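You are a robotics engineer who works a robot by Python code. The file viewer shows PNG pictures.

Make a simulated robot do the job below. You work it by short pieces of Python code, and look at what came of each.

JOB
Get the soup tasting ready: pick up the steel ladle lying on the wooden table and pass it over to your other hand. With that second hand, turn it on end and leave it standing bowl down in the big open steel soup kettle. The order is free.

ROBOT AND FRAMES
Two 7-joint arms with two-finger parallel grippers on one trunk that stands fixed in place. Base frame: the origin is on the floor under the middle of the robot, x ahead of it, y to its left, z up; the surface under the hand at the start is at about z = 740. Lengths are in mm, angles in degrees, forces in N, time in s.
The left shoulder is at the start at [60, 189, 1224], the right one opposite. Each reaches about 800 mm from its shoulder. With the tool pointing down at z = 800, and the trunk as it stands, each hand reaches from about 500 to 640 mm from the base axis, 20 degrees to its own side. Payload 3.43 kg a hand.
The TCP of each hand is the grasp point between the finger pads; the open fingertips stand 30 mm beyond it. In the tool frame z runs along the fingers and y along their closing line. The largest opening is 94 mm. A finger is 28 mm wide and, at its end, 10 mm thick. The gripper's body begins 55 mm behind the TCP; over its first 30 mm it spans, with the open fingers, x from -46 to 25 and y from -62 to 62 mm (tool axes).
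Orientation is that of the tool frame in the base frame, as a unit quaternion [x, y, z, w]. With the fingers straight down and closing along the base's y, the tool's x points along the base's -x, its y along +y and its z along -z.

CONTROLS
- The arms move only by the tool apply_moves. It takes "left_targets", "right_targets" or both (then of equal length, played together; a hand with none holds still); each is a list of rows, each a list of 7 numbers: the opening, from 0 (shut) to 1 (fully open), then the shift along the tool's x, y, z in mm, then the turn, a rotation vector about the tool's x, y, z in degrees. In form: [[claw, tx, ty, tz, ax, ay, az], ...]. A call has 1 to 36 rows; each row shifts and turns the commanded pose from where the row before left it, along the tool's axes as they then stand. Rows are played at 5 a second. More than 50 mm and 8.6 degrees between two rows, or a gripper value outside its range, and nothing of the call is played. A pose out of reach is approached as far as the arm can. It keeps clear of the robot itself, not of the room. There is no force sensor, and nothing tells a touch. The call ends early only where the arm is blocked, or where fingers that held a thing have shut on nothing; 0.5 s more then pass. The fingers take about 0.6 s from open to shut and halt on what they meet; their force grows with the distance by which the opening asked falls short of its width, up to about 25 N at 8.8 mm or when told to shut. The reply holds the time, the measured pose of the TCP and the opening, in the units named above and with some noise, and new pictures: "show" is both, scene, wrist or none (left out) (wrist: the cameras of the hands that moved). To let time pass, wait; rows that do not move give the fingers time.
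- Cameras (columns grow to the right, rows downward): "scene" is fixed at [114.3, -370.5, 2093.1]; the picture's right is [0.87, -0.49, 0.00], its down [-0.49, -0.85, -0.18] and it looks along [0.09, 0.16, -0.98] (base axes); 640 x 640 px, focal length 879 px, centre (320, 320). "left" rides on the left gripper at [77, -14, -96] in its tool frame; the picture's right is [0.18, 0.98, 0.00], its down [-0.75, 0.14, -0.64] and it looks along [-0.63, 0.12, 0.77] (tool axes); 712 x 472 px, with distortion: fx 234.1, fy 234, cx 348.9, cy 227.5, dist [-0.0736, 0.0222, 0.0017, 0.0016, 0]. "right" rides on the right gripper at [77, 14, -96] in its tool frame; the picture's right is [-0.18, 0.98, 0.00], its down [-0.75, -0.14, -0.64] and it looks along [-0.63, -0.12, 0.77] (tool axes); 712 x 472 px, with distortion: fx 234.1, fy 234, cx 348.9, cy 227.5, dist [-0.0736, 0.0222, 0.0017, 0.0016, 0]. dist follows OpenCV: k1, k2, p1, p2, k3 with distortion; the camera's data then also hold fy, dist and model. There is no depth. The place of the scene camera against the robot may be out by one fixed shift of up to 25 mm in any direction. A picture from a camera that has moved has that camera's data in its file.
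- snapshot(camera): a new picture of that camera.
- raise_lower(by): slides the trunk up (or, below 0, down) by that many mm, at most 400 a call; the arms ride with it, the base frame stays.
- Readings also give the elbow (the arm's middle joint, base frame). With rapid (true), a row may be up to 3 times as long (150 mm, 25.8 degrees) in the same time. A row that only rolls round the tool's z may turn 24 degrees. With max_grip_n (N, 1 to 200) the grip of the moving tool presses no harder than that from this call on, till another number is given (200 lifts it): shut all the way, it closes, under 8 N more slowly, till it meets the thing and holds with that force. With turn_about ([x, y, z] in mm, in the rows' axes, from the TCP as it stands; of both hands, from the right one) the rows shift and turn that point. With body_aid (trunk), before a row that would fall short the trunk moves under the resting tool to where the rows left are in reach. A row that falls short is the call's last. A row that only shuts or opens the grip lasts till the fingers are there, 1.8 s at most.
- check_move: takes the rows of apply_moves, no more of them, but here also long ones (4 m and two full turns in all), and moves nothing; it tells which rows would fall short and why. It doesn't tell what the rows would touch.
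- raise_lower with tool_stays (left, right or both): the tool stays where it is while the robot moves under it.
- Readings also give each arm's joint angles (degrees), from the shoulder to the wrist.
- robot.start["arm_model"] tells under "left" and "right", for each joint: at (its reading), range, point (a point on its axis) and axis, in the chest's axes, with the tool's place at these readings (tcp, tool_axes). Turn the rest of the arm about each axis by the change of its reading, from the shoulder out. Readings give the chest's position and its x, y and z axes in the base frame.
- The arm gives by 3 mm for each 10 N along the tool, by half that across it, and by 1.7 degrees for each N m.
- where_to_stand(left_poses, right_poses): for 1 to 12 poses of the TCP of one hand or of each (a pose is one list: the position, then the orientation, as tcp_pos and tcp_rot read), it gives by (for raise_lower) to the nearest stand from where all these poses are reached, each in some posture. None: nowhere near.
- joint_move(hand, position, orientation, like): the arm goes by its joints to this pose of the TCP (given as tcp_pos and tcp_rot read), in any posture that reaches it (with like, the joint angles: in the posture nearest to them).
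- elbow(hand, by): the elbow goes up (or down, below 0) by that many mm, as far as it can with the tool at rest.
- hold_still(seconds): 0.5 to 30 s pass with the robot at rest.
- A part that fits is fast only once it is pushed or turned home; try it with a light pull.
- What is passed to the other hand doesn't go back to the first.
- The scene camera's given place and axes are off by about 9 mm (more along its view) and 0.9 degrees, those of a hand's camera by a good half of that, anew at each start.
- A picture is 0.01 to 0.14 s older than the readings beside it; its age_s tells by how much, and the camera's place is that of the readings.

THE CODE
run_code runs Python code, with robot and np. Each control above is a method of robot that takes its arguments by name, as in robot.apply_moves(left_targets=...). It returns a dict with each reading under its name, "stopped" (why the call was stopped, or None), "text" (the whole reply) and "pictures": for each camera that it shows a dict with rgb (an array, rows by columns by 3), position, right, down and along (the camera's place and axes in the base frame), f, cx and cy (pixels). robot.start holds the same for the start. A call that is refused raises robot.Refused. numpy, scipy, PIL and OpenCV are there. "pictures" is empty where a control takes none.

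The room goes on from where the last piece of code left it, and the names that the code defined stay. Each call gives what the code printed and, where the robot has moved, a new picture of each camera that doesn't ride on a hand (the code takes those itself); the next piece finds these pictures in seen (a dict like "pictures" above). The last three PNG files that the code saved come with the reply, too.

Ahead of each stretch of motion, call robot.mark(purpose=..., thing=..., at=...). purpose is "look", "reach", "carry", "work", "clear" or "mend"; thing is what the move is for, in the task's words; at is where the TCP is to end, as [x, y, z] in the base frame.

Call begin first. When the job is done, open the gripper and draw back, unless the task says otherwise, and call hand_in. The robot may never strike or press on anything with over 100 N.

Request:
begin()

```text
The code runs in /workdir/runs/start0.
time_s: 0.0
left_tcp_pos: [405.9, -77.2, 1036.1]
left_tcp_rot: [0.0, 1.0, 0.001, -0.002]
left_gripper_width: 94.0
left_joint angles: [-37.4, 39.6, 6.1, 95.6, 0.0, 38.7, 37.4]
left_elbow: [251.2, 44.4, 1431.5]
right_tcp_pos: [261.1, -401.0, 1023.7]
right_tcp_rot: [-0.001, 1.0, 0.001, -0.001]
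right_gripper_width: 94.1
right_joint angles: [46.3, 1.9, 46.3, 107.3, 0.0, 24.5, -46.3]
right_elbow: [162.2, -293.4, 1464.3]
trunk travel left (down, up): [-796.0, 194.0]
chest position: [1.8, -1.3, 1223.5]
chest axes: [[1.0, 0.0, -0.0011], [0.0, 1.0, 0.0014], [0.0011, -0.0014, 1.0]]
at 0 s; pictures: scene
```

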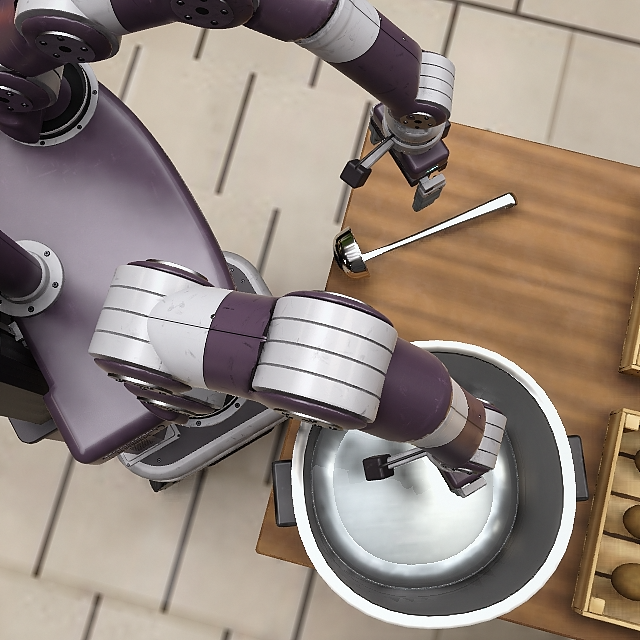

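```python
from PIL import Image
import json
print(robot.start.keys())
print(robot.start['text'])
print(robot.start['arm_model'])
P={}
for c in ['scene','left','right']:
    r=robot.snapshot(camera=c)
    p=r['pictures'][c]; P[c]=p
    print(c,{k:v for k,v in p.items() if k!='rgb'})
    im=Image.fromarray(p['rgb']); im=im.resize((im.width*2,im.height*2),Image.LANCZOS); im.save(c+'.png')
print(r.keys())
```

```text
dict_keys(['stopped', 'text', 'time_s', 'left_tcp_pos', 'left_tcp_rot', 'left_gripper_width', 'left_joint angles', 'left_elbow', 'right_tcp_pos', 'right_tcp_rot', 'right_gripper_width', 'right_joint angles', 'right_elbow', 'trunk travel left (down, up)', 'chest position', 'chest axes', 'pictures', 'arm_model'])
time_s: 0.0
left_tcp_pos: [405.9, -77.2, 1036.1]
left_tcp_rot: [0.0, 1.0, 0.001, -0.002]
left_gripper_width: 94.0
left_joint angles: [-37.4, 39.6, 6.1, 95.6, 0.0, 38.7, 37.4]
left_elbow: [251.2, 44.4, 1431.5]
right_tcp_pos: [261.1, -401.0, 1023.7]
right_tcp_rot: [-0.001, 1.0, 0.001, -0.001]
right_gripper_width: 94.1
right_joint angles: [46.3, 1.9, 46.3, 107.3, 0.0, 24.5, -46.3]
right_elbow: [162.2, -293.4, 1464.3]
trunk travel left (down, up): [-796.0, 194.0]
chest position: [1.8, -1.3, 1223.5]
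chest axes: [[1.0, 0.0, -0.0011], [0.0, 1.0, 0.0014], [0.0011, -0.0014, 1.0]]
{'left': {'at': [-37.4, 39.59, 6.1, 95.63, 0.02, 38.67, 37.38], 'range': [[-129.0, 129.0], [-18.0, 155.0], [-26.0, 95.0], [2.0, 147.0], [-164.0, 164.0], [-115.0, 55.0], [-172.0, 172.0]], 'point': [[58.7, 190.4, -99.8], [58.6, 190.5, 0.2], [138.8, 129.3, 122.7], [248.2, 45.7, 209.1], [312.8, -3.7, 163.3], [404.3, -73.7, 20.0], [404.4, -73.8, -50.0]], 'axis': [[-0.0011, 0.0014, 1.0], [0.6074, 0.7944, -0.0004], [0.6074, 0.7944, -0.0004], [0.6074, 0.7944, -0.0004], [-0.4975, 0.3807, 0.7795], [0.6071, 0.7946, -0.0006], [-0.0013, 0.0018, 1.0]], 'slides': [False, False, False, False, False, False, False], 'tcp': [404.5, -74.1, -185.0], 'tool_axes': [[-1.0, 0.0001, -0.0013], [0.0001, 1.0, -0.0018], [0.0013, -0.0018, -1.0]]}, 'right': {'at': [46.31, 1.85, 46.3, 107.33, -0.02, 24.5, -46.29], 'range': [[-129.0, 129.0], [-18.0, 155.0], [-26.0, 95.0], [2.0, 147.0], [-164.0, 164.0], [-115.0, 55.0], [-172.0, 172.0]], 'point': [[58.7, -187.3, -99.3], [58.6, -187.1, 0.7], [62.0, -190.6, 159.4], [159.6, -292.8, 239.7], [206.2, -341.6, 175.5], [259.2, -397.0, 8.3], [259.2, -397.2, -61.7]], 'axis': [[0.0011, -0.0014, -1.0], [0.723, 0.6908, -0.0001], [0.723, 0.6908, -0.0001], [0.723, 0.6908, -0.0001], [0.2877, -0.3013, -0.9091], [0.7228, 0.691, -0.0003], [0.0012, -0.0017, -1.0]], 'slides': [False, False, False, False, False, False, False], 'tcp': [259.4, -397.4, -196.7], 'tool_axes': [[-1.0, 0.0, -0.0012], [0.0, 1.0, -0.0017], [0.0012, -0.0017, -1.0]]}}
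scene {'position': array([ 114.3, -370.5, 2093.1]), 'right': array([ 0.869 , -0.4948,  0.    ]), 'down': array([-0.4863, -0.8541, -0.1843]), 'along': array([ 0.0912,  0.1601, -0.9829]), 'f': 879.2, 'cx': 320.0, 'cy': 320.0, 'age_s': 0.132}
left {'position': array([ 329.7,  -91.1, 1134.4]), 'right': array([-0.186 ,  0.9825,  0.0011]), 'down': array([0.7537, 0.142 , 0.6416]), 'along': array([ 0.6303,  0.1201, -0.767 ]), 'f': 234.1, 'cx': 348.9, 'cy': 227.5, 'fy': 234.0, 'dist': array([-0.0736,  0.0222,  0.0017,  0.0016,  0.    ]), 'model': 'radial', 'age_s': 0.115}
right {'position': array([ 184. , -384.2, 1121.2]), 'right': array([0.1861, 0.9825, 0.0017]), 'down': array([ 0.7533, -0.1439,  0.6417]), 'along': array([ 0.6308, -0.1181, -0.7669]), 'f': 234.1, 'cx': 348.9, 'cy': 227.5, 'fy': 234.0, 'dist': array([-0.0736,  0.0222,  0.0017,  0.0016,  0.    ]), 'model': 'radial', 'age_s': 0.106}
dict_keys(['stopped', 'text', 'taken', 'pictures'])
at 0 s; pictures: scene.png, left.png, right.png
```

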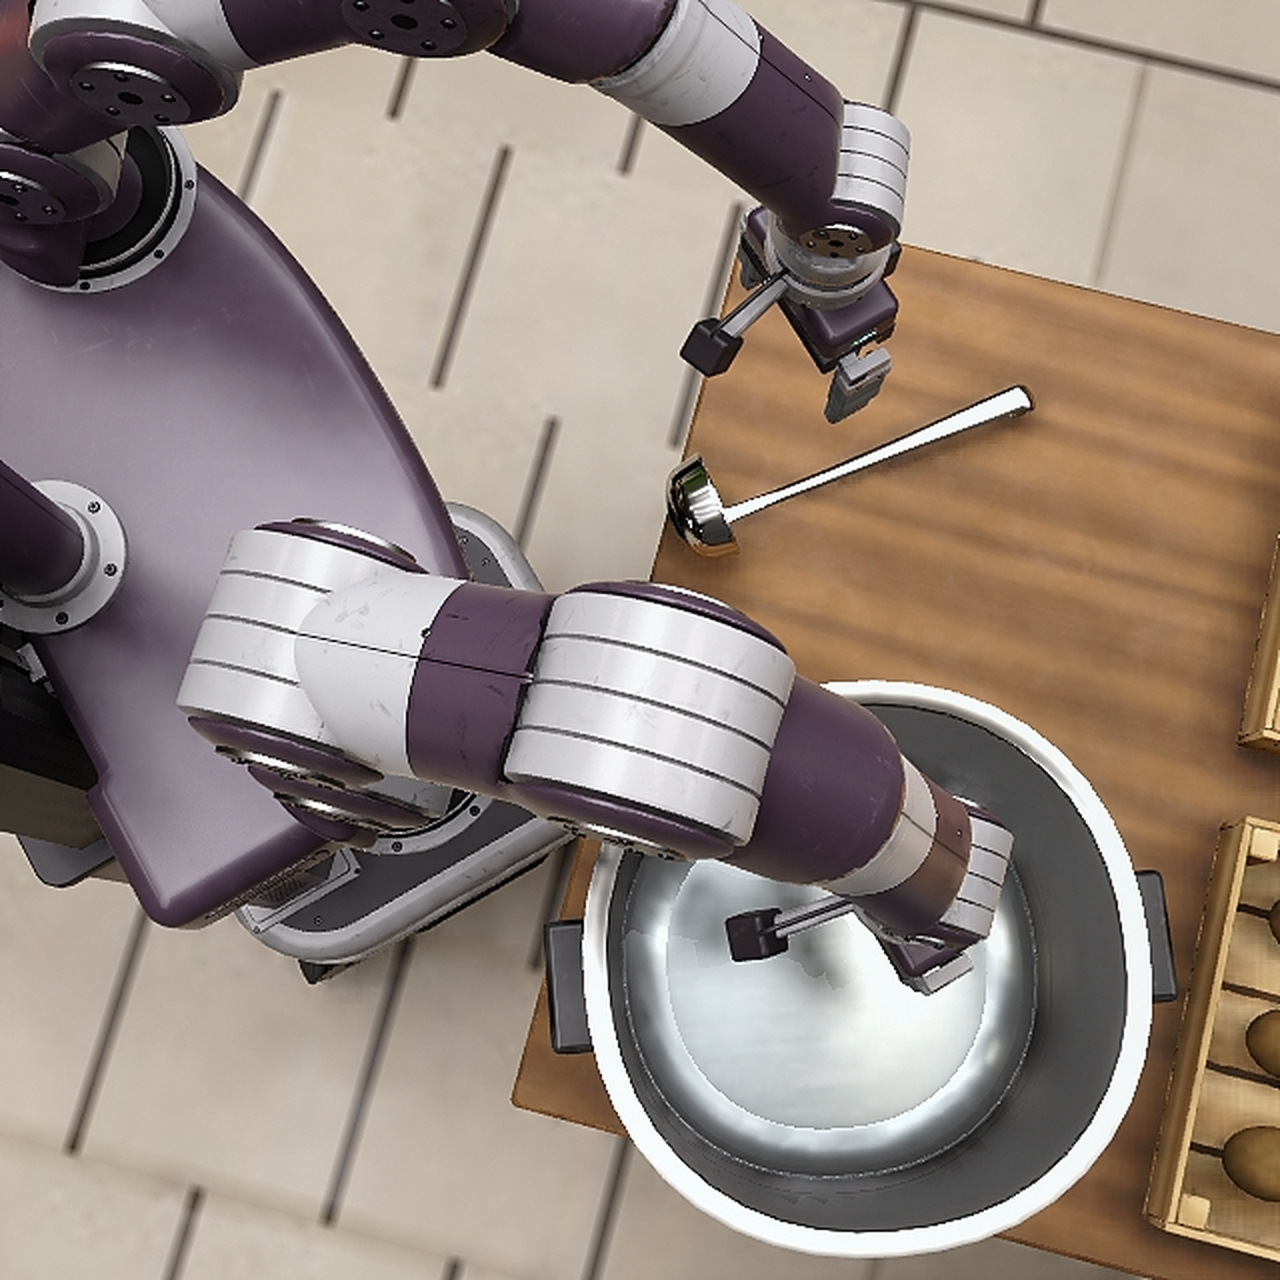

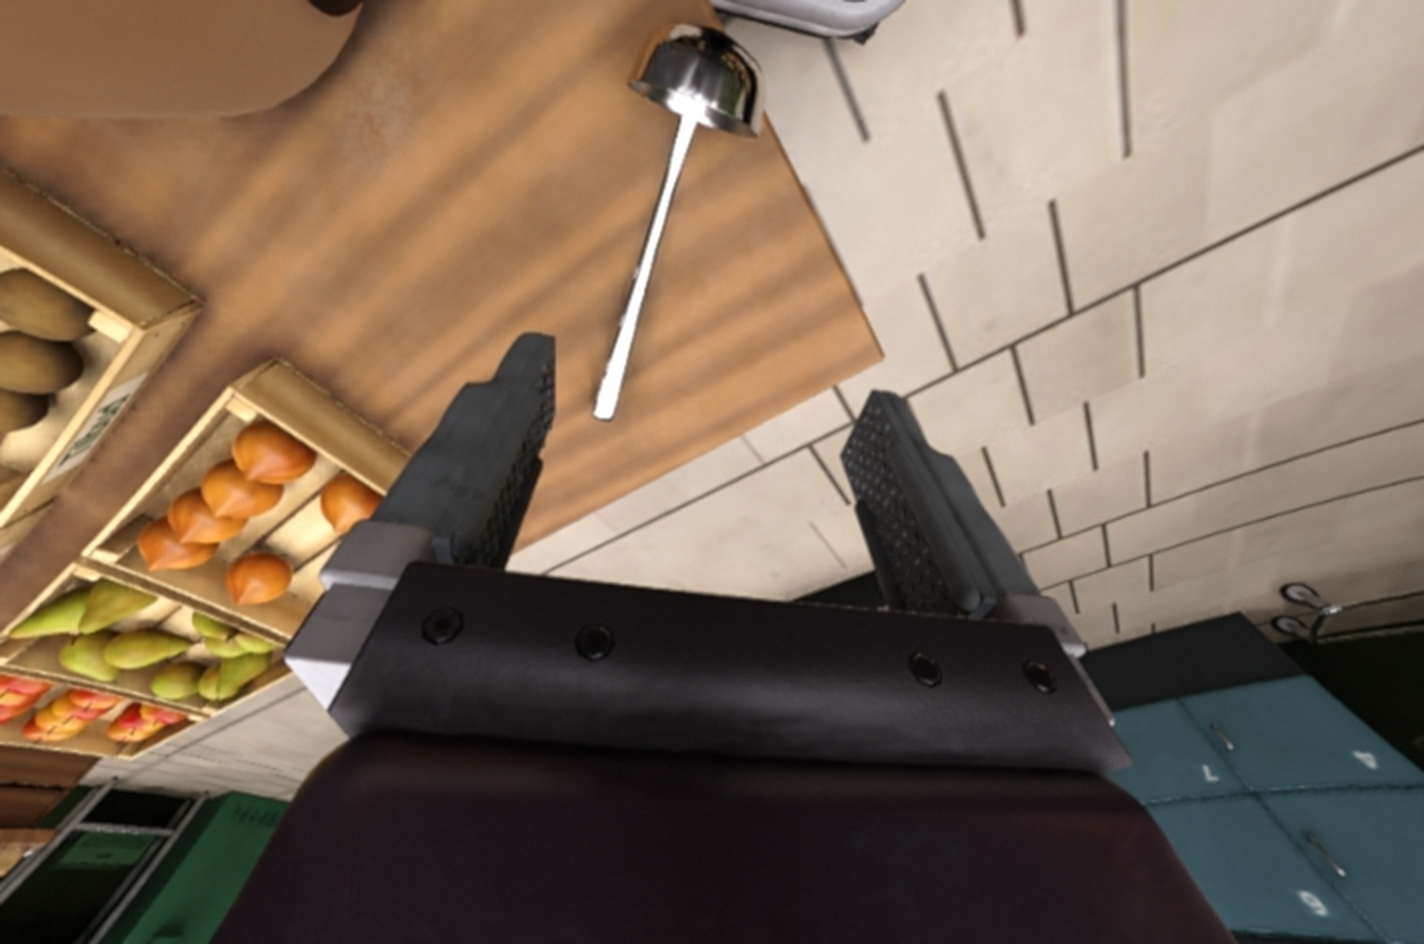

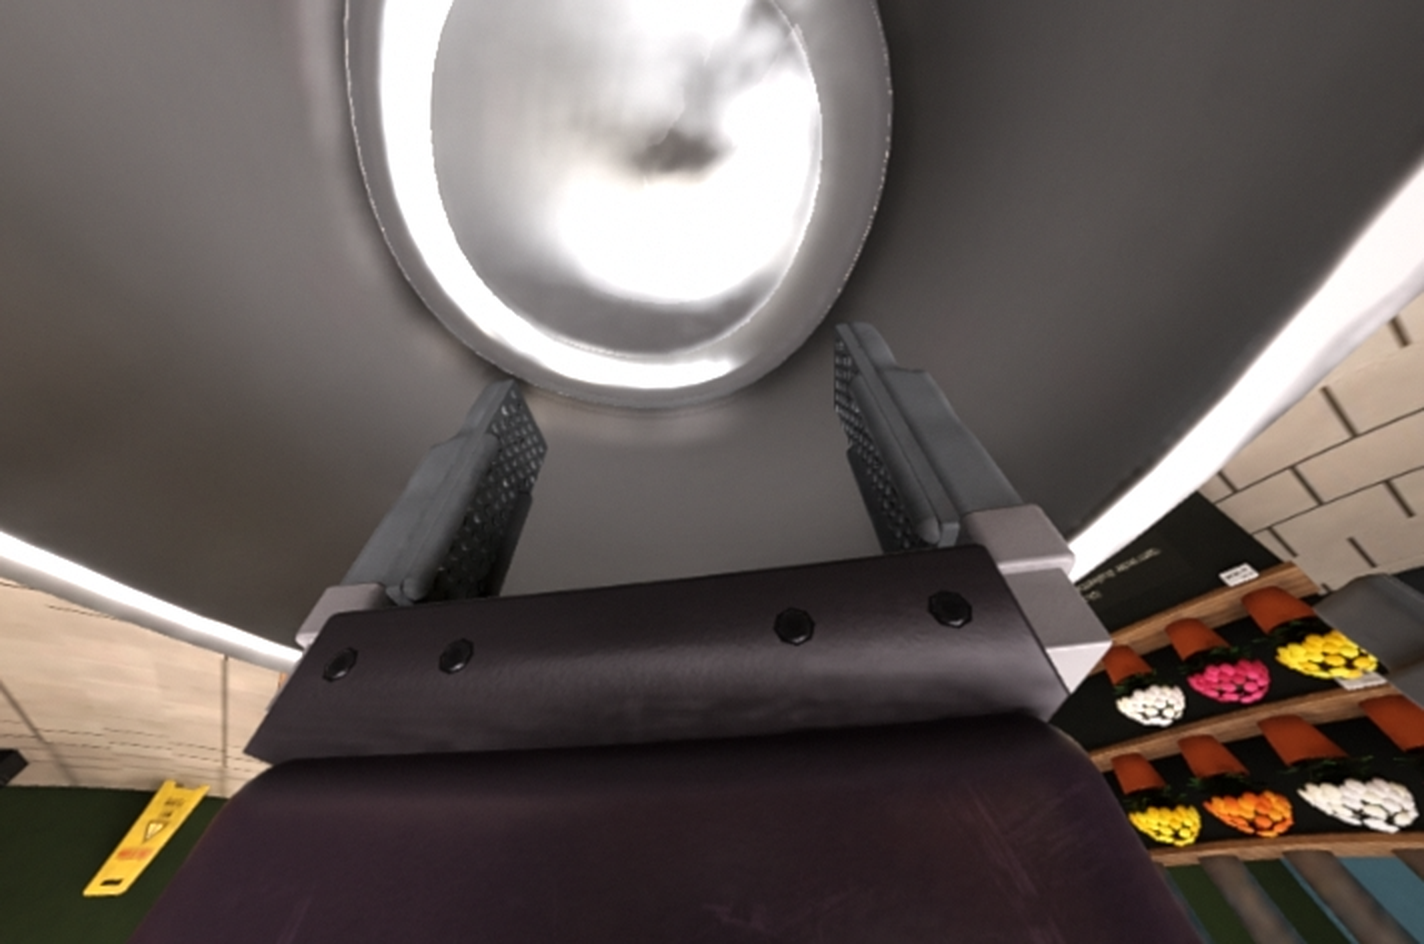

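```python
import cv2
from scipy.spatial.transform import Rotation as Rot
from scipy.optimize import least_squares
np.set_printoptions(precision=3,suppress=True)
def ray(p,u,v):
    if 'dist' in p:
        K=np.array([[p['f'],0,p['cx']],[0,p['fy'],p['cy']],[0,0,1.]])
        x,y=cv2.undistortPointsIter(np.array([[[u,v]]],float),K,np.array(p['dist'],float),None,None,(3,100,1e-9))[0,0]
    else:
        x,y=(u-p['cx'])/p['f'],(v-p['cy'])/p['f']
    d=x*p['right']+y*p['down']+p['along']
    return np.array(p['position'],float),d/np.linalg.norm(d)
def proj(p,X):
    X=np.atleast_2d(X)-p['position']
    x=X@p['right']/(X@p['along']); y=X@p['down']/(X@p['along'])
    if 'dist' in p:
        k1,k2,p1,p2,k3=p['dist']; r2=x*x+y*y; s=1+k1*r2+k2*r2*r2
        x,y=x*s+2*p1*x*y+p2*(r2+2*x*x), y*s+p1*(r2+2*y*y)+2*p2*x*y
    return np.stack([p['f']*x+p['cx'],p.get('fy',p['f'])*y+p['cy']],-1).squeeze()
def onz(p,u,v,z):
    o,d=ray(p,u,v); return o+d*(z-o[2])/d[2]
def tri(*obs):
    A=np.zeros((3,3));b=np.zeros(3);rs=[ray(*o) for o in obs]
    for o,d in rs:
        M=np.eye(3)-np.outer(d,d);A+=M;b+=M@o
    X=np.linalg.solve(A,b)
    return X,[round(float(np.linalg.norm(np.cross(X-o,d))),1) for o,d in rs]
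def crop(p,u0,v0,u1,v1,s,name,step=10,pts=None):
    im=cv2.resize(p['rgb'][v0:v1,u0:u1],None,fx=s,fy=s,interpolation=cv2.INTER_CUBIC).copy()
    for u in range((u0//step+1)*step,u1,step):
        x=int((u-u0+.5)*s); cv2.line(im,(x,0),(x,8),(0,255,0),1); cv2.putText(im,str(u),(x-12,20),0,.38,(0,255,0),1)
    for v in range((v0//step+1)*step,v1,step):
        y=int((v-v0+.5)*s); cv2.line(im,(0,y),(8,y),(0,255,0),1); cv2.putText(im,str(v),(10,y+4),0,.38,(0,255,0),1)
    if pts is not None:
        for q in np.atleast_2d(pts):
            if np.all(np.abs(q)<5000): cv2.circle(im,(int((q[0]-u0+.5)*s),int((q[1]-v0+.5)*s)),2,(255,0,0),-1)
    Image.fromarray(im).save(name)
crop(P['scene'],320,175,530,295,6,'a.png')
crop(P['left'],270,0,410,220,6,'b.png')
S,L,R_=P['scene'],P['left'],P['right']
print('tip',tri((S,514.5,198.5),(L,301,208.5)))
print('root',tri((S,364,257),(L,344,58)))
print('corner',onz(L,441,178,740),proj(S,onz(L,441,178,740)))
print('crate',tri((S,620,371),(L,137,180)))
print('crate',tri((S,613,411),(L,99,150)))
```

```text
tip (array([ 602.49 , -134.755,  763.87 ]), [2.0, 2.0])
root (array([351.687, -94.364, 732.196]), [0.6, 0.6])
corner [501.642 118.724 740.   ] [377.573 102.678]
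crate (array([ 599.63 , -448.781,  753.967]), [0.8, 0.8])
crate (array([ 553.476, -495.927,  751.757]), [3.1, 3.1])
at 0 s; pictures: a.png, b.png
```

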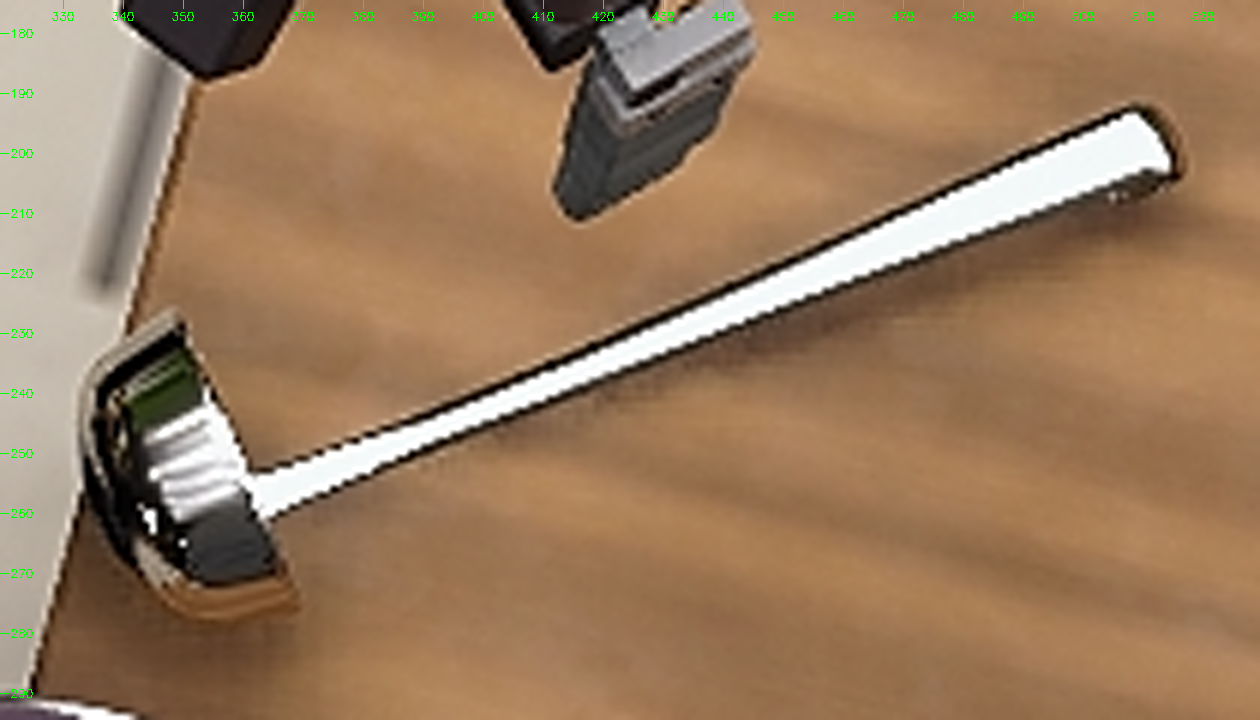

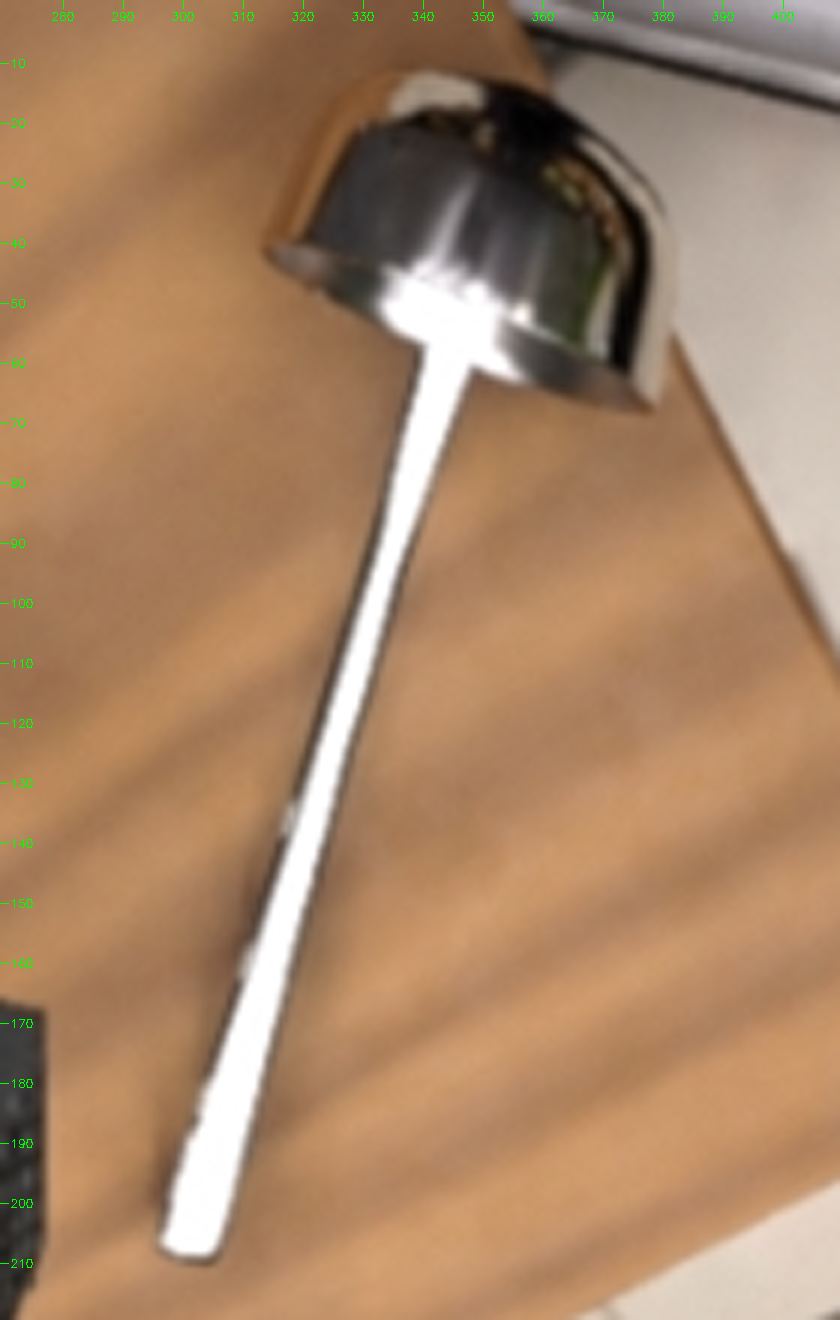

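```python
crop(S,260,325,600,640,4,'a.png',step=20)
crop(S,330,40,480,220,7,'b.png',step=10)
crop(L,0,0,300,260,4,'c.png',step=20)
```

```text
at 0 s; pictures: a.png, b.png, c.png
```

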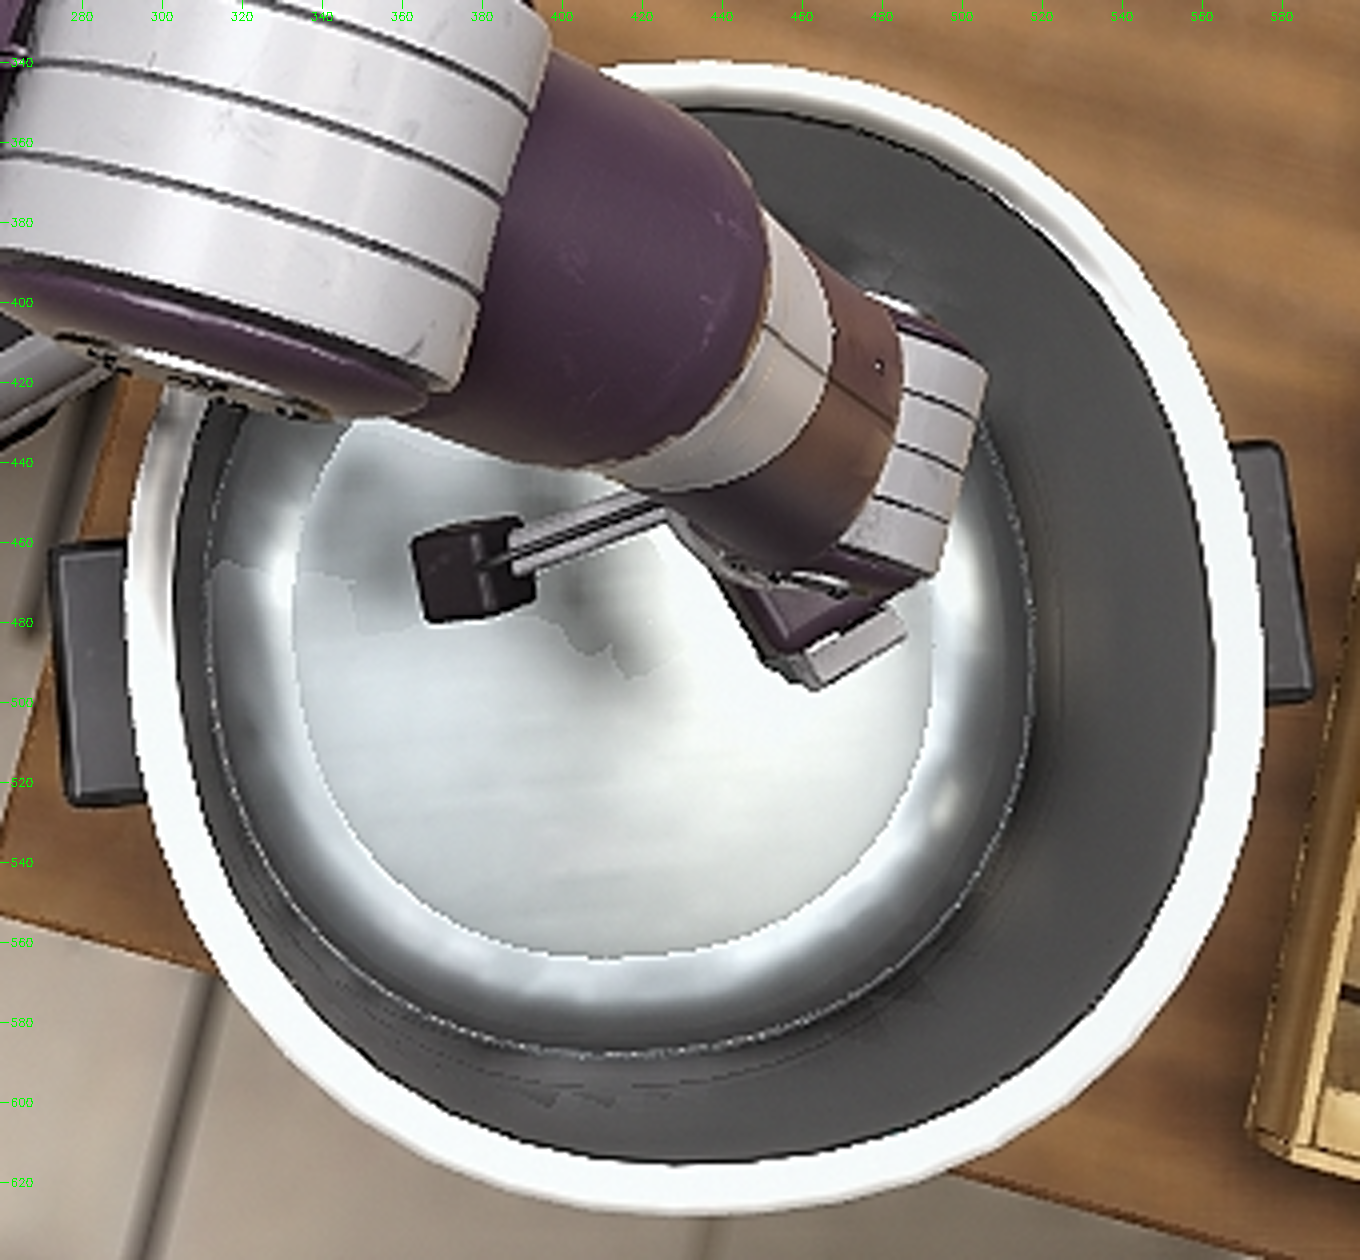

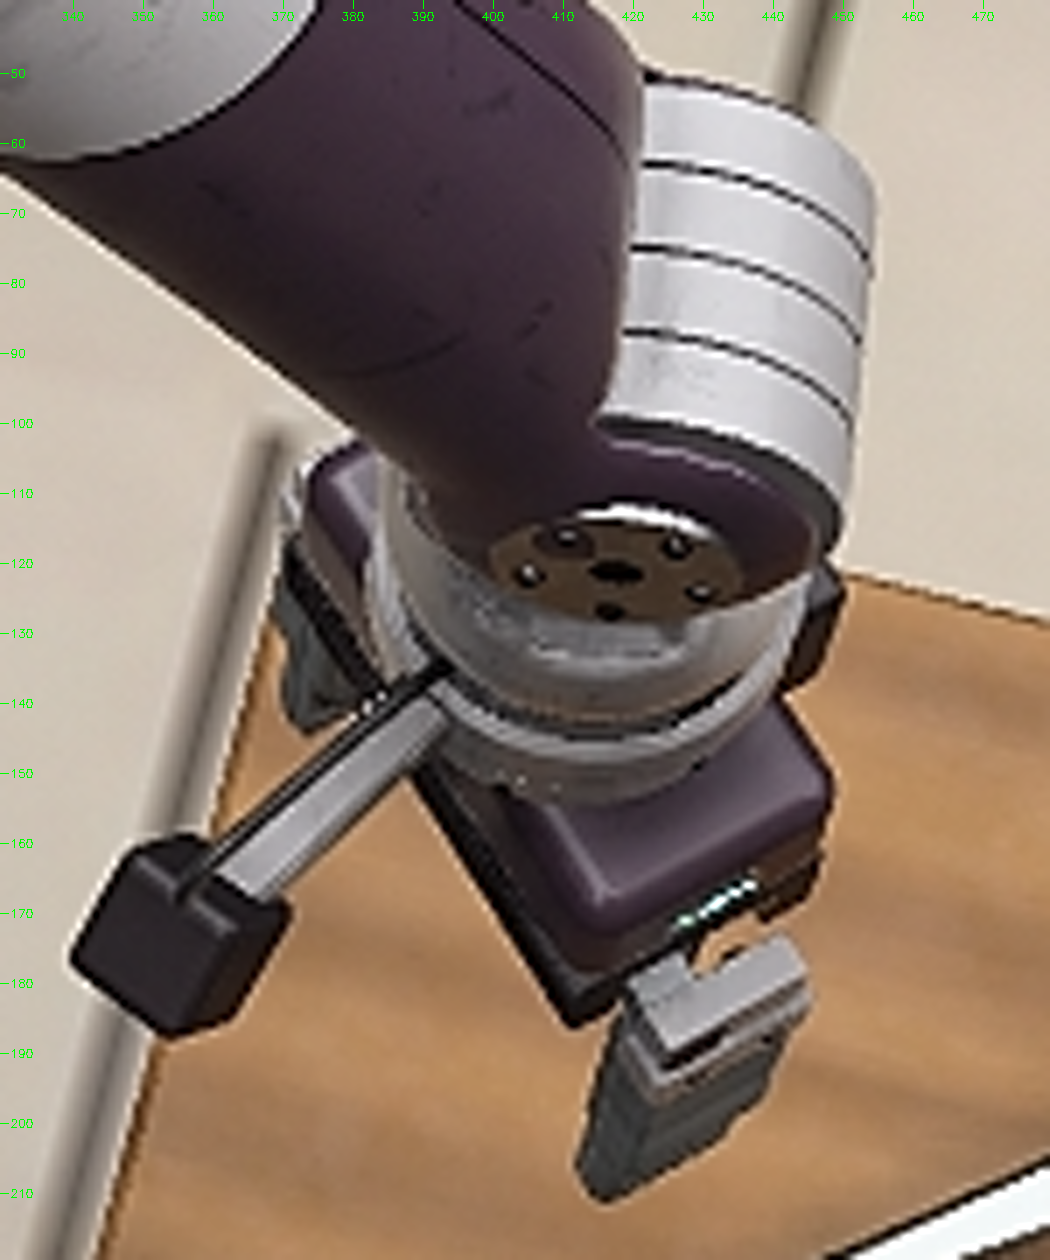

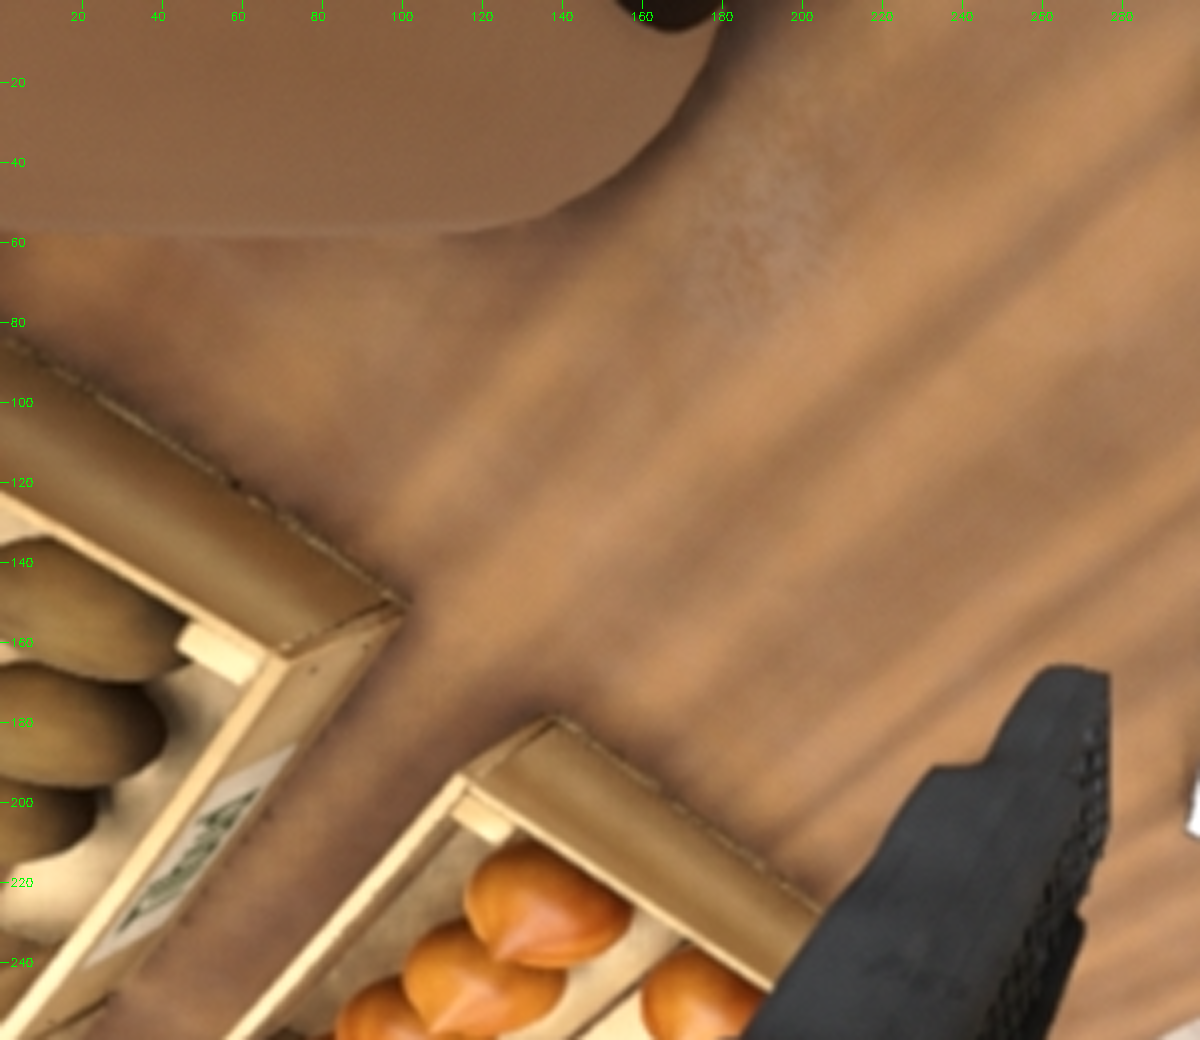

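```python
st=robot.start
def pose(r,h): return np.array(r[h+'_tcp_pos'],float),Rot.from_quat(r[h+'_tcp_rot']).as_matrix()
pl,Rl=pose(st,'left'); pr,Rr=pose(st,'right')
print('cam L',proj(S,L['position']),'seen ~ (355,174)')
print('cam R',proj(S,R_['position']),'seen ~ (378,467)')
for s in (1,-1):
  for x in (10,-10):
    print('tip',s,x,proj(S,pl+Rl@np.array([x,s*55,30])), proj(L,pl+Rl@np.array([x,s*47,30])), proj(R_,pr+Rr@np.array([x,s*47,30])))
Cp=np.array(st['chest position']);Ca=np.array(st['chest axes']).T
am=st['arm_model']
for h in am:
    w=Cp+Ca@np.array(am[h]['point'][5]); a=Ca@np.array(am[h]['axis'][5])
    print(h,w,proj(S,w),proj(S,w-30*a),proj(S,w+30*a), Cp+Ca@np.array(am[h]['tcp']))
def c4(x,y): return (260+x/4-.5,325+y/4-.5)
rim_out=[c4(*q) for q in [(700,60),(900,101),(1100,238),(1230,445),(1265,660),(1218,900),(1100,1072),(950,1168),(690,1216),(400,1135),(215,972),(145,805),(125,620),(160,395)]]
rim_in=[c4(*q) for q in [(720,108),(900,152),(1100,315),(1215,660),(1150,925),(950,1110),(680,1164),(400,1075),(230,890),(175,600),(208,405)]]
bot_out=[c4(*q) for q in [(1033,640),(960,905),(800,1018),(610,1055),(400,992),(270,850),(208,630),(243,420),(985,420)]]
bot_in=[c4(*q) for q in [(935,640),(880,820),(760,925),(615,958),(450,910),(340,790),(294,620),(355,425)]]
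r_rim_in=[(x/2,y/2) for x,y in [(0,532),(150,592),(295,650),(1075,540),(1200,425),(1320,285),(1420,160)]]
r_rim_out=[(x/2,y/2) for x,y in [(0,556),(150,618),(290,672),(1078,580),(1200,485),(1320,375),(1420,290)]]
r_bot_out=[(x/2,y/2) for x,y in [(346,40),(365,190),(440,325),(560,397),(650,408),(760,378),(850,265),(891,100),(877,10)]]
r_bot_in=[(x/2,y/2) for x,y in [(450,5),(431,120),(460,250),(540,330),(640,356),(740,325),(800,250),(821,140),(800,35)]]
def circ_res(p,pts,c,r,z):
    out=[]
    th=np.linspace(0,2*np.pi,3000)
    X=np.stack([c[0]+r*np.cos(th),c[1]+r*np.sin(th),z+0*th],1)-p['position']
    X/=np.linalg.norm(X,axis=1)[:,None]
    for u,v in pts:
        o,d=ray(p,u,v); q=o+d*(z-o[2])/d[2]
        out.append((np.linalg.norm(q[:2]-c)-r)*abs(d[2]))
    return out
for n,a,b,x0 in [('rim_out',rim_out,r_rim_out,[240,-450,180,980]),('rim_in',rim_in,r_rim_in,[240,-450,170,980]),('bot_out',bot_out,r_bot_out,[240,-450,160,780]),('bot_in',bot_in,r_bot_in,[240,-450,120,750])]:
    s=least_squares(lambda x:circ_res(S,a,x[:2],x[2],x[3])+circ_res(R_,b,x[:2],x[2],x[3]),x0)
    print(n,s.x,np.round(s.fun,1))
    s=least_squares(lambda x:circ_res(S,a,x[:2]+x[4:6],x[2],x[3])+circ_res(R_,b,x[:2],x[2],x[3])+list(x[4:6]*.05),x0+[0,0])
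    print('  ',n,s.x,np.round(s.fun,1))
```

```text
cam L [362.738 174.414] seen ~ (355,174)
cam R [381.715 463.803] seen ~ (378,467)
tip 1 10 [375.241 140.971] [423.734 190.113] [420.174 167.051]
tip 1 -10 [388.419 133.853] [412.637 214.796] [420.227 195.389]
tip -1 10 [418.351 211.202] [272.904 164.505] [270.038 192.917]
tip -1 -10 [431.658 203.857] [273.282 192.987] [281.388 217.274]
left [ 406.122  -75.028 1242.952] [423.813  90.329] [420.521 117.35 ] [427.065  63.633] [ 406.096  -75.141 1037.951]
right [ 261.009 -398.312 1230.959] [465.025 434.275] [457.057 464.172] [472.894 404.746] [ 260.984 -398.425 1025.958]
rim_out [ 232.03  -432.222  168.969 1040.728] [-0.3  0.5  0.4  0.2 -0.9  0.7  1.3 -0.9 -2.9 -0.6  2.8  0.2 -1.7  2.1
  0.4  1.2  2.2 -1.4 -1.6 -1.2 -0.2]
   rim_out [ 230.429 -435.059  169.018 1041.265    1.579    3.437] [-0.9  0.   0.1  0.1 -0.7  1.   1.7 -0.4 -2.5 -0.5  2.7 -0.  -2.1  1.6
 -1.  -0.1  1.2 -0.5 -0.5 -0.2  0.9  0.1  0.2]
rim_in [ 232.026 -432.283  154.438 1039.82 ] [ 0.1  0.9 -0.3 -0.8  1.6 -0.3 -2.4 -0.1  1.4 -1.7  2.5  1.9  0.7  0.6
 -2.  -1.2 -0.5 -0.2]
   rim_in [ 224.73  -434.697  154.398 1040.993    7.216    3.132] [-0.6  0.3 -0.6 -0.6  2.   0.2 -2.   0.1  1.4 -2.1  1.8  0.2 -0.4  0.2
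 -0.2  0.1  0.1 -0.1  0.4  0.2]
bot_out [ 231.144 -434.257  146.462  830.49 ] [-0.3  2.7 -2.7 -3.4 -1.6 -2.7 -1.4  6.   5.5  2.3  2.2  3.9 -1.2 -3.8
 -2.1 -7.   0.9  2.7]
   bot_out [ 226.981 -436.654  148.623  827.82     7.683    6.074] [-2.9  3.2 -0.5 -0.3  1.2 -1.1 -2.3  2.7  0.5 -2.2 -0.9  3.   0.3 -1.
  1.4 -4.4  1.4  2.   0.4  0.3]
bot_in [ 228.378 -433.638  112.965  815.746] [ 4.   1.7 -0.6 -2.  -2.5 -3.5 -1.1  3.9  3.6 -0.1  2.1 -0.5 -3.5 -2.5
 -2.2 -0.6  3.5]
   bot_in [ 225.531 -434.916  115.586  809.977    7.928    3.636] [-0.5  0.   0.2  0.4  0.6 -1.  -0.7  1.1  0.1 -2.5  1.8  1.  -0.9  0.1
 -0.8 -0.9  1.7  0.4  0.2]
at 0 s; pictures: none, as the robot has not moved
```

```python
for z in (742,748,755):
    a=onz(L,344,58,z);b=onz(L,301,209,z); print(z,a,b,np.linalg.norm(b-a),np.degrees(np.arctan2(*(b-a)[1::-1])))
    print('  scene',onz(S,362,257,z),onz(S,513.5,197.5,z))
print('bowl',onz(L,313.5,41,780),onz(L,379,68,780),onz(L,356,14,775))
def FK(h,q,dz=0):
    m=am[h];T=np.eye(4);pts=[]
    for i in range(7):
        a=np.array(m['axis'][i]);a=a/np.linalg.norm(a);p=np.array(m['point'][i])
        pts.append(T[:3,:3]@p+T[:3,3])
        Ri=Rot.from_rotvec(a*np.radians(q[i]-m['at'][i])).as_matrix()
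        Ti=np.eye(4);Ti[:3,:3]=Ri;Ti[:3,3]=p-Ri@p;T=T@Ti
    p=T[:3,:3]@np.array(m['tcp'])+T[:3,3];Rm=T[:3,:3]@np.array(m['tool_axes']).T
    o=Cp+[0,0,dz]
    return o+Ca@p,Ca@Rm,o+np.array(pts)@Ca.T
def IK(h,p,Rm,q0,dz=0):
    rg=np.array(am[h]['range']);q0=np.clip(np.array(q0,float),rg[:,0]+.1,rg[:,1]-.1)
    def f(q):
        a,b,_=FK(h,q,dz)
        return np.r_[a-p,300*Rot.from_matrix(b@Rm.T).as_rotvec(),0.02*(q-q0)]
    s=least_squares(f,q0,bounds=(rg[:,0],rg[:,1]))
    return s.x,np.linalg.norm(s.fun[:6])
def az(a): return np.array([np.cos(np.radians(a)),np.sin(np.radians(a)),0])
def RV(ax,deg): return Rot.from_rotvec(np.array(ax,float)/np.linalg.norm(ax)*np.radians(deg)).as_matrix()
Z=np.array([0,0,1.]);DOWN=np.diag([-1.,1,-1])
print('pick',IK('left',np.array([410,-103,772]),RV(Z,-9)@DOWN,am['left']['at']))
KC=np.array([227,-435,0.])
for dz in (120,190):
 for al,be,G in [(65,35,[450,-250,1160]),(75,35,[470,-240,1160]),(75,45,[490,-230,1160]),(60,45,[470,-240,1160])]:
  G=np.array(G,float);d=az(al+be)
  ql,e=IK('left',G+d*185+Z*26,RV(Z,al+be-180)@DOWN,am['left']['at'],dz)
  print(dz,al,be,'L',ql.round(),round(e,1))
  for sy in (-1,1):
    z=az(al);y=sy*Z;Rh=np.stack([np.cross(y,z),y,z],1)
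    best=min((IK('right',G,Rh,[40,20,40,80,s5,-80,s7],dz) for s5 in(-80,80) for s7 in(-100,100)),key=lambda t:t[1])
    q,e=best
    print('    R',sy,q.round(),round(e,1),'wrist',FK('right',q,dz)[2][5].round())
    for ang,pos in [(45,KC-d*170+Z*1300),(90,KC-d*60+Z*1300),(80,KC-d*160+Z*1090)]:
        q,e=IK('right',pos,RV(np.cross(Z,d),ang)@Rh,q,dz); print('         ',ang,q.round(),round(e,1),FK('right',q,dz)[2][5].round())
```

```text
742 [350.622 -93.979 742.   ] [ 621.58  -135.795  742.   ] 274.16500281421094 -8.772986493514667
  scene [347.764 -95.089 742.   ] [ 608.618 -130.26   742.   ]
748 [350.302 -93.935 748.   ] [ 617.117 -135.111  748.   ] 269.9728773889171 -8.77298649351467
  scene [346.728 -96.312 748.   ] [ 606.422 -131.327  748.   ]
755 [349.929 -93.884 755.   ] [ 611.91  -134.314  755.   ] 265.0820643927411 -8.772986493514672
  scene [345.518 -97.739 755.   ] [ 603.861 -132.572  755.   ]
bowl [ 337.854 -133.34   780.   ] [350.945 -47.618 780.   ] [303.151 -87.721 775.   ]
pick (array([-39.893,  82.197,   7.634,  66.723,   0.006,  23.459,  30.889]), np.float64(0.0074168599421282995))
120 65 35 L [-36.  38.   4.  95.  -0.  43. -44.] 0.0
    R -1 [  39.   50.   41.   73. -104.  -94.  -74.] 0.0 wrist [ 363. -436. 1160.]
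          45 [  80.   56.   11.   39. -141. -113.  -72.] 0.0 [ 161. -740. 1419.]
          90 [  79.   -5.   37.   97. -137.  -58. -116.] 0.0 [ 122. -514. 1468.]
          80 [  80.   45.   34.   66. -135.  -55. -119.] 0.0 [ 144. -642. 1255.]
    R 1 [  39.   49.   43.   71. -104.  -94.  107.] 0.0 wrist [ 363. -436. 1160.]
          45 [  80.   55.   13.   38. -141. -113.  108.] 0.0 [ 161. -740. 1419.]
          90 [  79.   -6.   40.   96. -138.  -58.   65.] 0.0 [ 122. -515. 1468.]
          80 [  80.   44.   36.   64. -136.  -55.   62.] 0.0 [ 144. -642. 1255.]
120 75 35 L [-36.  36.   5.  97.  -0.  42. -34.] 0.0
    R -1 [  35.   57.   34.   64. -108.  -98.  -67.] 0.0 wrist [ 417. -438. 1160.]
          45 [  75.   69.  -12.   49. -144. -115.  -76.] 9.2 [ 212. -737. 1418.]
          90 [  77.   17.    4.  114. -138.  -59. -124.] 0.0 [ 137. -532. 1468.]
          80 [  75.   61.    4.   80. -138.  -57. -123.] 0.0 [ 181. -653. 1255.]
    R 1 [  35.   56.   36.   63. -108.  -98.  114.] 0.0 wrist [ 417. -438. 1160.]
          45 [  75.   69.  -12.   49. -144. -115.  104.] 9.2 [ 212. -737. 1418.]
          90 [  77.   17.    4.  114. -138.  -59.   56.] 0.0 [ 137. -532. 1468.]
          80 [  75.   61.    4.   80. -138.  -57.   57.] 0.0 [ 181. -653. 1255.]
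120 75 45 L [-38.  35.   5.  98.  -0.  41. -22.] 0.0
    R -1 [  32.   59.   32.   62. -106.  -98.  -64.] 0.0 wrist [ 437. -428. 1160.]
          45 [  72.   70.  -12.   51. -139. -115.  -79.] 13.2 [ 233. -731. 1402.]
          90 [  79.   23.    3.  110. -135.  -70. -136.] 0.0 [ 131. -559. 1445.]
          80 [  74.   68.    2.   74. -135.  -68. -130.] 0.0 [ 194. -668. 1233.]
    R 1 [  32.   58.   34.   60. -106.  -98.  116.] 0.0 wrist [ 437. -428. 1160.]
          45 [  72.   70.  -12.   51. -139. -115.  101.] 13.2 [ 233. -731. 1402.]
          90 [  79.   23.    3.  110. -135.  -70.   44.] 0.0 [ 131. -559. 1445.]
          80 [  74.   68.    2.   74. -135.  -68.   50.] 0.0 [ 194. -668. 1233.]
120 60 45 L [-35.  38.   4.  95.  -0.  43. -40.] 0.0
    R -1 [ 37.  49.  42.  74. -96. -92. -75.] 0.0 wrist [ 367. -417. 1160.]
          45 [  80.   55.   14.   42. -135. -111.  -75.] 0.0 [ 157. -736. 1402.]
          90 [  83.   -1.   40.   94. -130.  -66. -127.] 0.0 [ 102. -530. 1445.]
          80 [  81.   50.   33.   61. -129.  -63. -127.] 0.0 [ 135. -651. 1233.]
    R 1 [ 37.  48.  44.  72. -96. -92. 106.] 0.0 wrist [ 367. -417. 1160.]
          45 [  80.   54.   16.   40. -135. -111.  105.] 0.0 [ 157. -736. 1402.]
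          90 [  83.   -3.   43.   92. -130.  -66.   53.] 0.0 [ 102. -530. 1445.]
          80 [  81.   49.   35.   60. -129.  -64.   54.] 0.0 [ 135. -651. 1233.]
190 65 35 L [-36.  45.   8.  93.  -0.  34. -44.] 0.0
    R -1 [  39.   65.   38.   63. -104.  -93.  -76.] 0.0 wrist [ 363. -436. 1160.]
          45 [  80.   60.   14.   40. -143. -106.  -78.] 0.0 [ 161. -740. 1419.]
          90 [  79.   -0.   46.   96. -131.  -50. -126.] 0.0 [ 122. -514. 1468.]
          80 [  80.   56.   34.   58. -133.  -52. -123.] 0.0 [ 144. -642. 1255.]
    R 1 [  39.   64.   40.   61. -104.  -94.  104.] 0.0 wrist [ 363. -436. 1160.]
          45 [  80.   60.   16.   38. -143. -107.  103.] 0.0 [ 161. -740. 1419.]
          90 [  79.   -2.   48.   94. -132.  -50.   55.] 0.0 [ 122. -515. 1468.]
          80 [  80.   55.   36.   57. -133.  -52.   58.] 0.0 [ 144. -642. 1255.]
190 75 35 L [-36.  43.   9.  95.  -0.  33. -34.] 0.0
    R -1 [  35.   72.   30.   55. -109.  -98.  -69.] 0.0 wrist [ 417. -438. 1160.]
          45 [  74.   70.    7.   32. -145. -114.  -78.] 0.0 [ 215. -747. 1419.]
          90 [  77.    6.   41.   95. -135.  -54. -129.] 0.0 [ 137. -532. 1468.]
          80 [  75.   61.   28.   57. -138.  -56. -123.] 0.0 [ 181. -653. 1255.]
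    R 1 [  35.   71.   32.   54. -109.  -98.  112.] 0.0 wrist [ 417. -438. 1160.]
          45 [  75.   70.    8.   30. -145. -114.  103.] 0.0 [ 215. -747. 1419.]
          90 [  77.    5.   43.   93. -135.  -54.   51.] 0.0 [ 137. -532. 1468.]
          80 [  75.   61.   29.   56. -138.  -57.   57.] 0.0 [ 181. -653. 1255.]
190 75 45 L [-38.  43.   9.  97.   0.  32. -22.] 0.0
    R -1 [  32.   68.   51.   28. -105.  -99.  -58.] 0.0 wrist [ 437. -428. 1160.]
          45 [  72.   78.   -8.   40. -140. -115.  -81.] 0.3 [ 238. -743. 1403.]
          90 [  79.   24.   19.  103. -131.  -63. -144.] 0.0 [ 131. -559. 1445.]
          80 [  74.   75.    9.   61. -134.  -66. -131.] 0.0 [ 194. -668. 1233.]
    R 1 [  32.   73.   30.   52. -106.  -97.  114.] 0.0 wrist [ 437. -428. 1160.]
          45 [  72.   79.   -9.   40. -140. -115.   99.] 0.2 [ 238. -743. 1402.]
          90 [  79.   26.   16.  105. -131.  -62.   36.] 0.0 [ 131. -559. 1445.]
          80 [  74.   76.    7.   62. -134.  -66.   48.] 0.0 [ 194. -668. 1233.]
190 60 45 L [-35.  45.   8.  93.  -0.  34. -40.] 0.0
    R -1 [ 37.  64.  39.  65. -97. -91. -77.] 0.0 wrist [ 367. -417. 1160.]
          45 [  80.   60.   16.   41. -137. -105.  -81.] 0.0 [ 157. -736. 1402.]
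          90 [  83.    4.   48.   92. -125.  -59. -137.] 0.0 [ 102. -530. 1445.]
          80 [  81.   62.   32.   54. -128.  -61. -130.] 0.0 [ 135. -651. 1233.]
    R 1 [ 37.  63.  41.  63. -97. -92. 103.] 0.0 wrist [ 367. -417. 1160.]
          45 [  80.   59.   18.   39. -137. -106.  100.] 0.0 [ 157. -736. 1402.]
          90 [  83.    3.   50.   90. -126.  -60.   43.] 0.0 [ 102. -530. 1445.]
          80 [  81.   61.   34.   52. -128.  -61.   50.] 0.0 [ 135. -651. 1233.]
at 0 s; pictures: none, as the robot has not moved
```

```python
cur={'left':pose(st,'left'),'right':pose(st,'right')}
grip={'left':1.0,'right':1.0}
last=st
def upd(r):
    global last
    last=r
    for h in cur:
        if h+'_tcp_pos' in r: cur[h]=pose(r,h)
    print(r['text'])
def rows_from(p0,R0,poses,gs):
    out=[]
    for (p,Rm),g in zip(poses,gs):
        out.append([float(g)]+[float(x) for x in R0.T@(p-p0)]+[float(x) for x in np.degrees(Rot.from_matrix(R0.T@Rm).as_rotvec())])
        p0,R0=p,Rm
    return out
def ease(n):
    t=np.arange(1,n+1)/n
    return .5-.5*np.cos(np.pi*t)
def slerp(R0,R1,s): return R0@Rot.from_rotvec(s*Rot.from_matrix(R0.T@R1).as_rotvec()).as_matrix()
def line(h,p1,R1,n,g1=None):
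    p0,R0=cur[h];g0=grip[h];g1=g0 if g1 is None else g1
    ss=ease(n)
    return rows_from(p0,R0,[(p0+s*(np.array(p1)-p0),slerp(R0,R1,s)) for s in ss],[g0+s*(g1-g0) for s in ss])
def play(left=None,right=None,**k):
    a={}
    if left is not None:a['left_targets']=left
    if right is not None:a['right_targets']=right
    r=robot.apply_moves(**a,**k)
    if left is not None:grip['left']=left[-1][0]
    if right is not None:grip['right']=right[-1][0]
    upd(r);return r
def snap(c): return robot.snapshot(camera=c)['pictures'][c]
def save(p,n,s=2):
    im=Image.fromarray(p['rgb']); im.resize((im.width*s,im.height*s),Image.LANCZOS).save(n)
Rg=RV(Z,-8.5)@DOWN
robot.mark(purpose='reach',thing='steel ladle',at=[404,-102,772])
r=play(left=line('left',[404,-102,845],Rg,9,0.5))
L1=snap('left');pl1=cur['left'];save(L1,'a.png');print(L1['position'])
```

```text
time_s: 2.8
left_tcp_pos: [405.7, -102.9, 846.8]
left_tcp_rot: [0.074, 0.997, 0.002, 0.001]
left_gripper_width: 48.2
left_joint angles: [-40.2, 66.4, 11.8, 78.0, -0.5, 23.8, 32.1]
left_elbow: [294.7, -11.5, 1283.6]
right_tcp_pos: [261.1, -400.8, 1023.5]
right_tcp_rot: [-0.001, 1.0, 0.001, -0.001]
right_gripper_width: 94.1
right_joint angles: [46.3, 1.8, 46.3, 107.4, 0.0, 24.5, -46.2]
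right_elbow: [162.2, -293.4, 1464.3]
left joints allow a turn about the tool's z of: [200.0, -140.0]
trunk travel left (down, up): [-796.0, 194.0]
chest position: [2.0, -1.6, 1223.5]
chest axes: [[1.0, 0.0, -0.0013], [0.0, 1.0, 0.0016], [0.0013, -0.0016, 1.0]]
[ 326.5 -105.9  943.7]
at 3 s; pictures: scene, a.png
```

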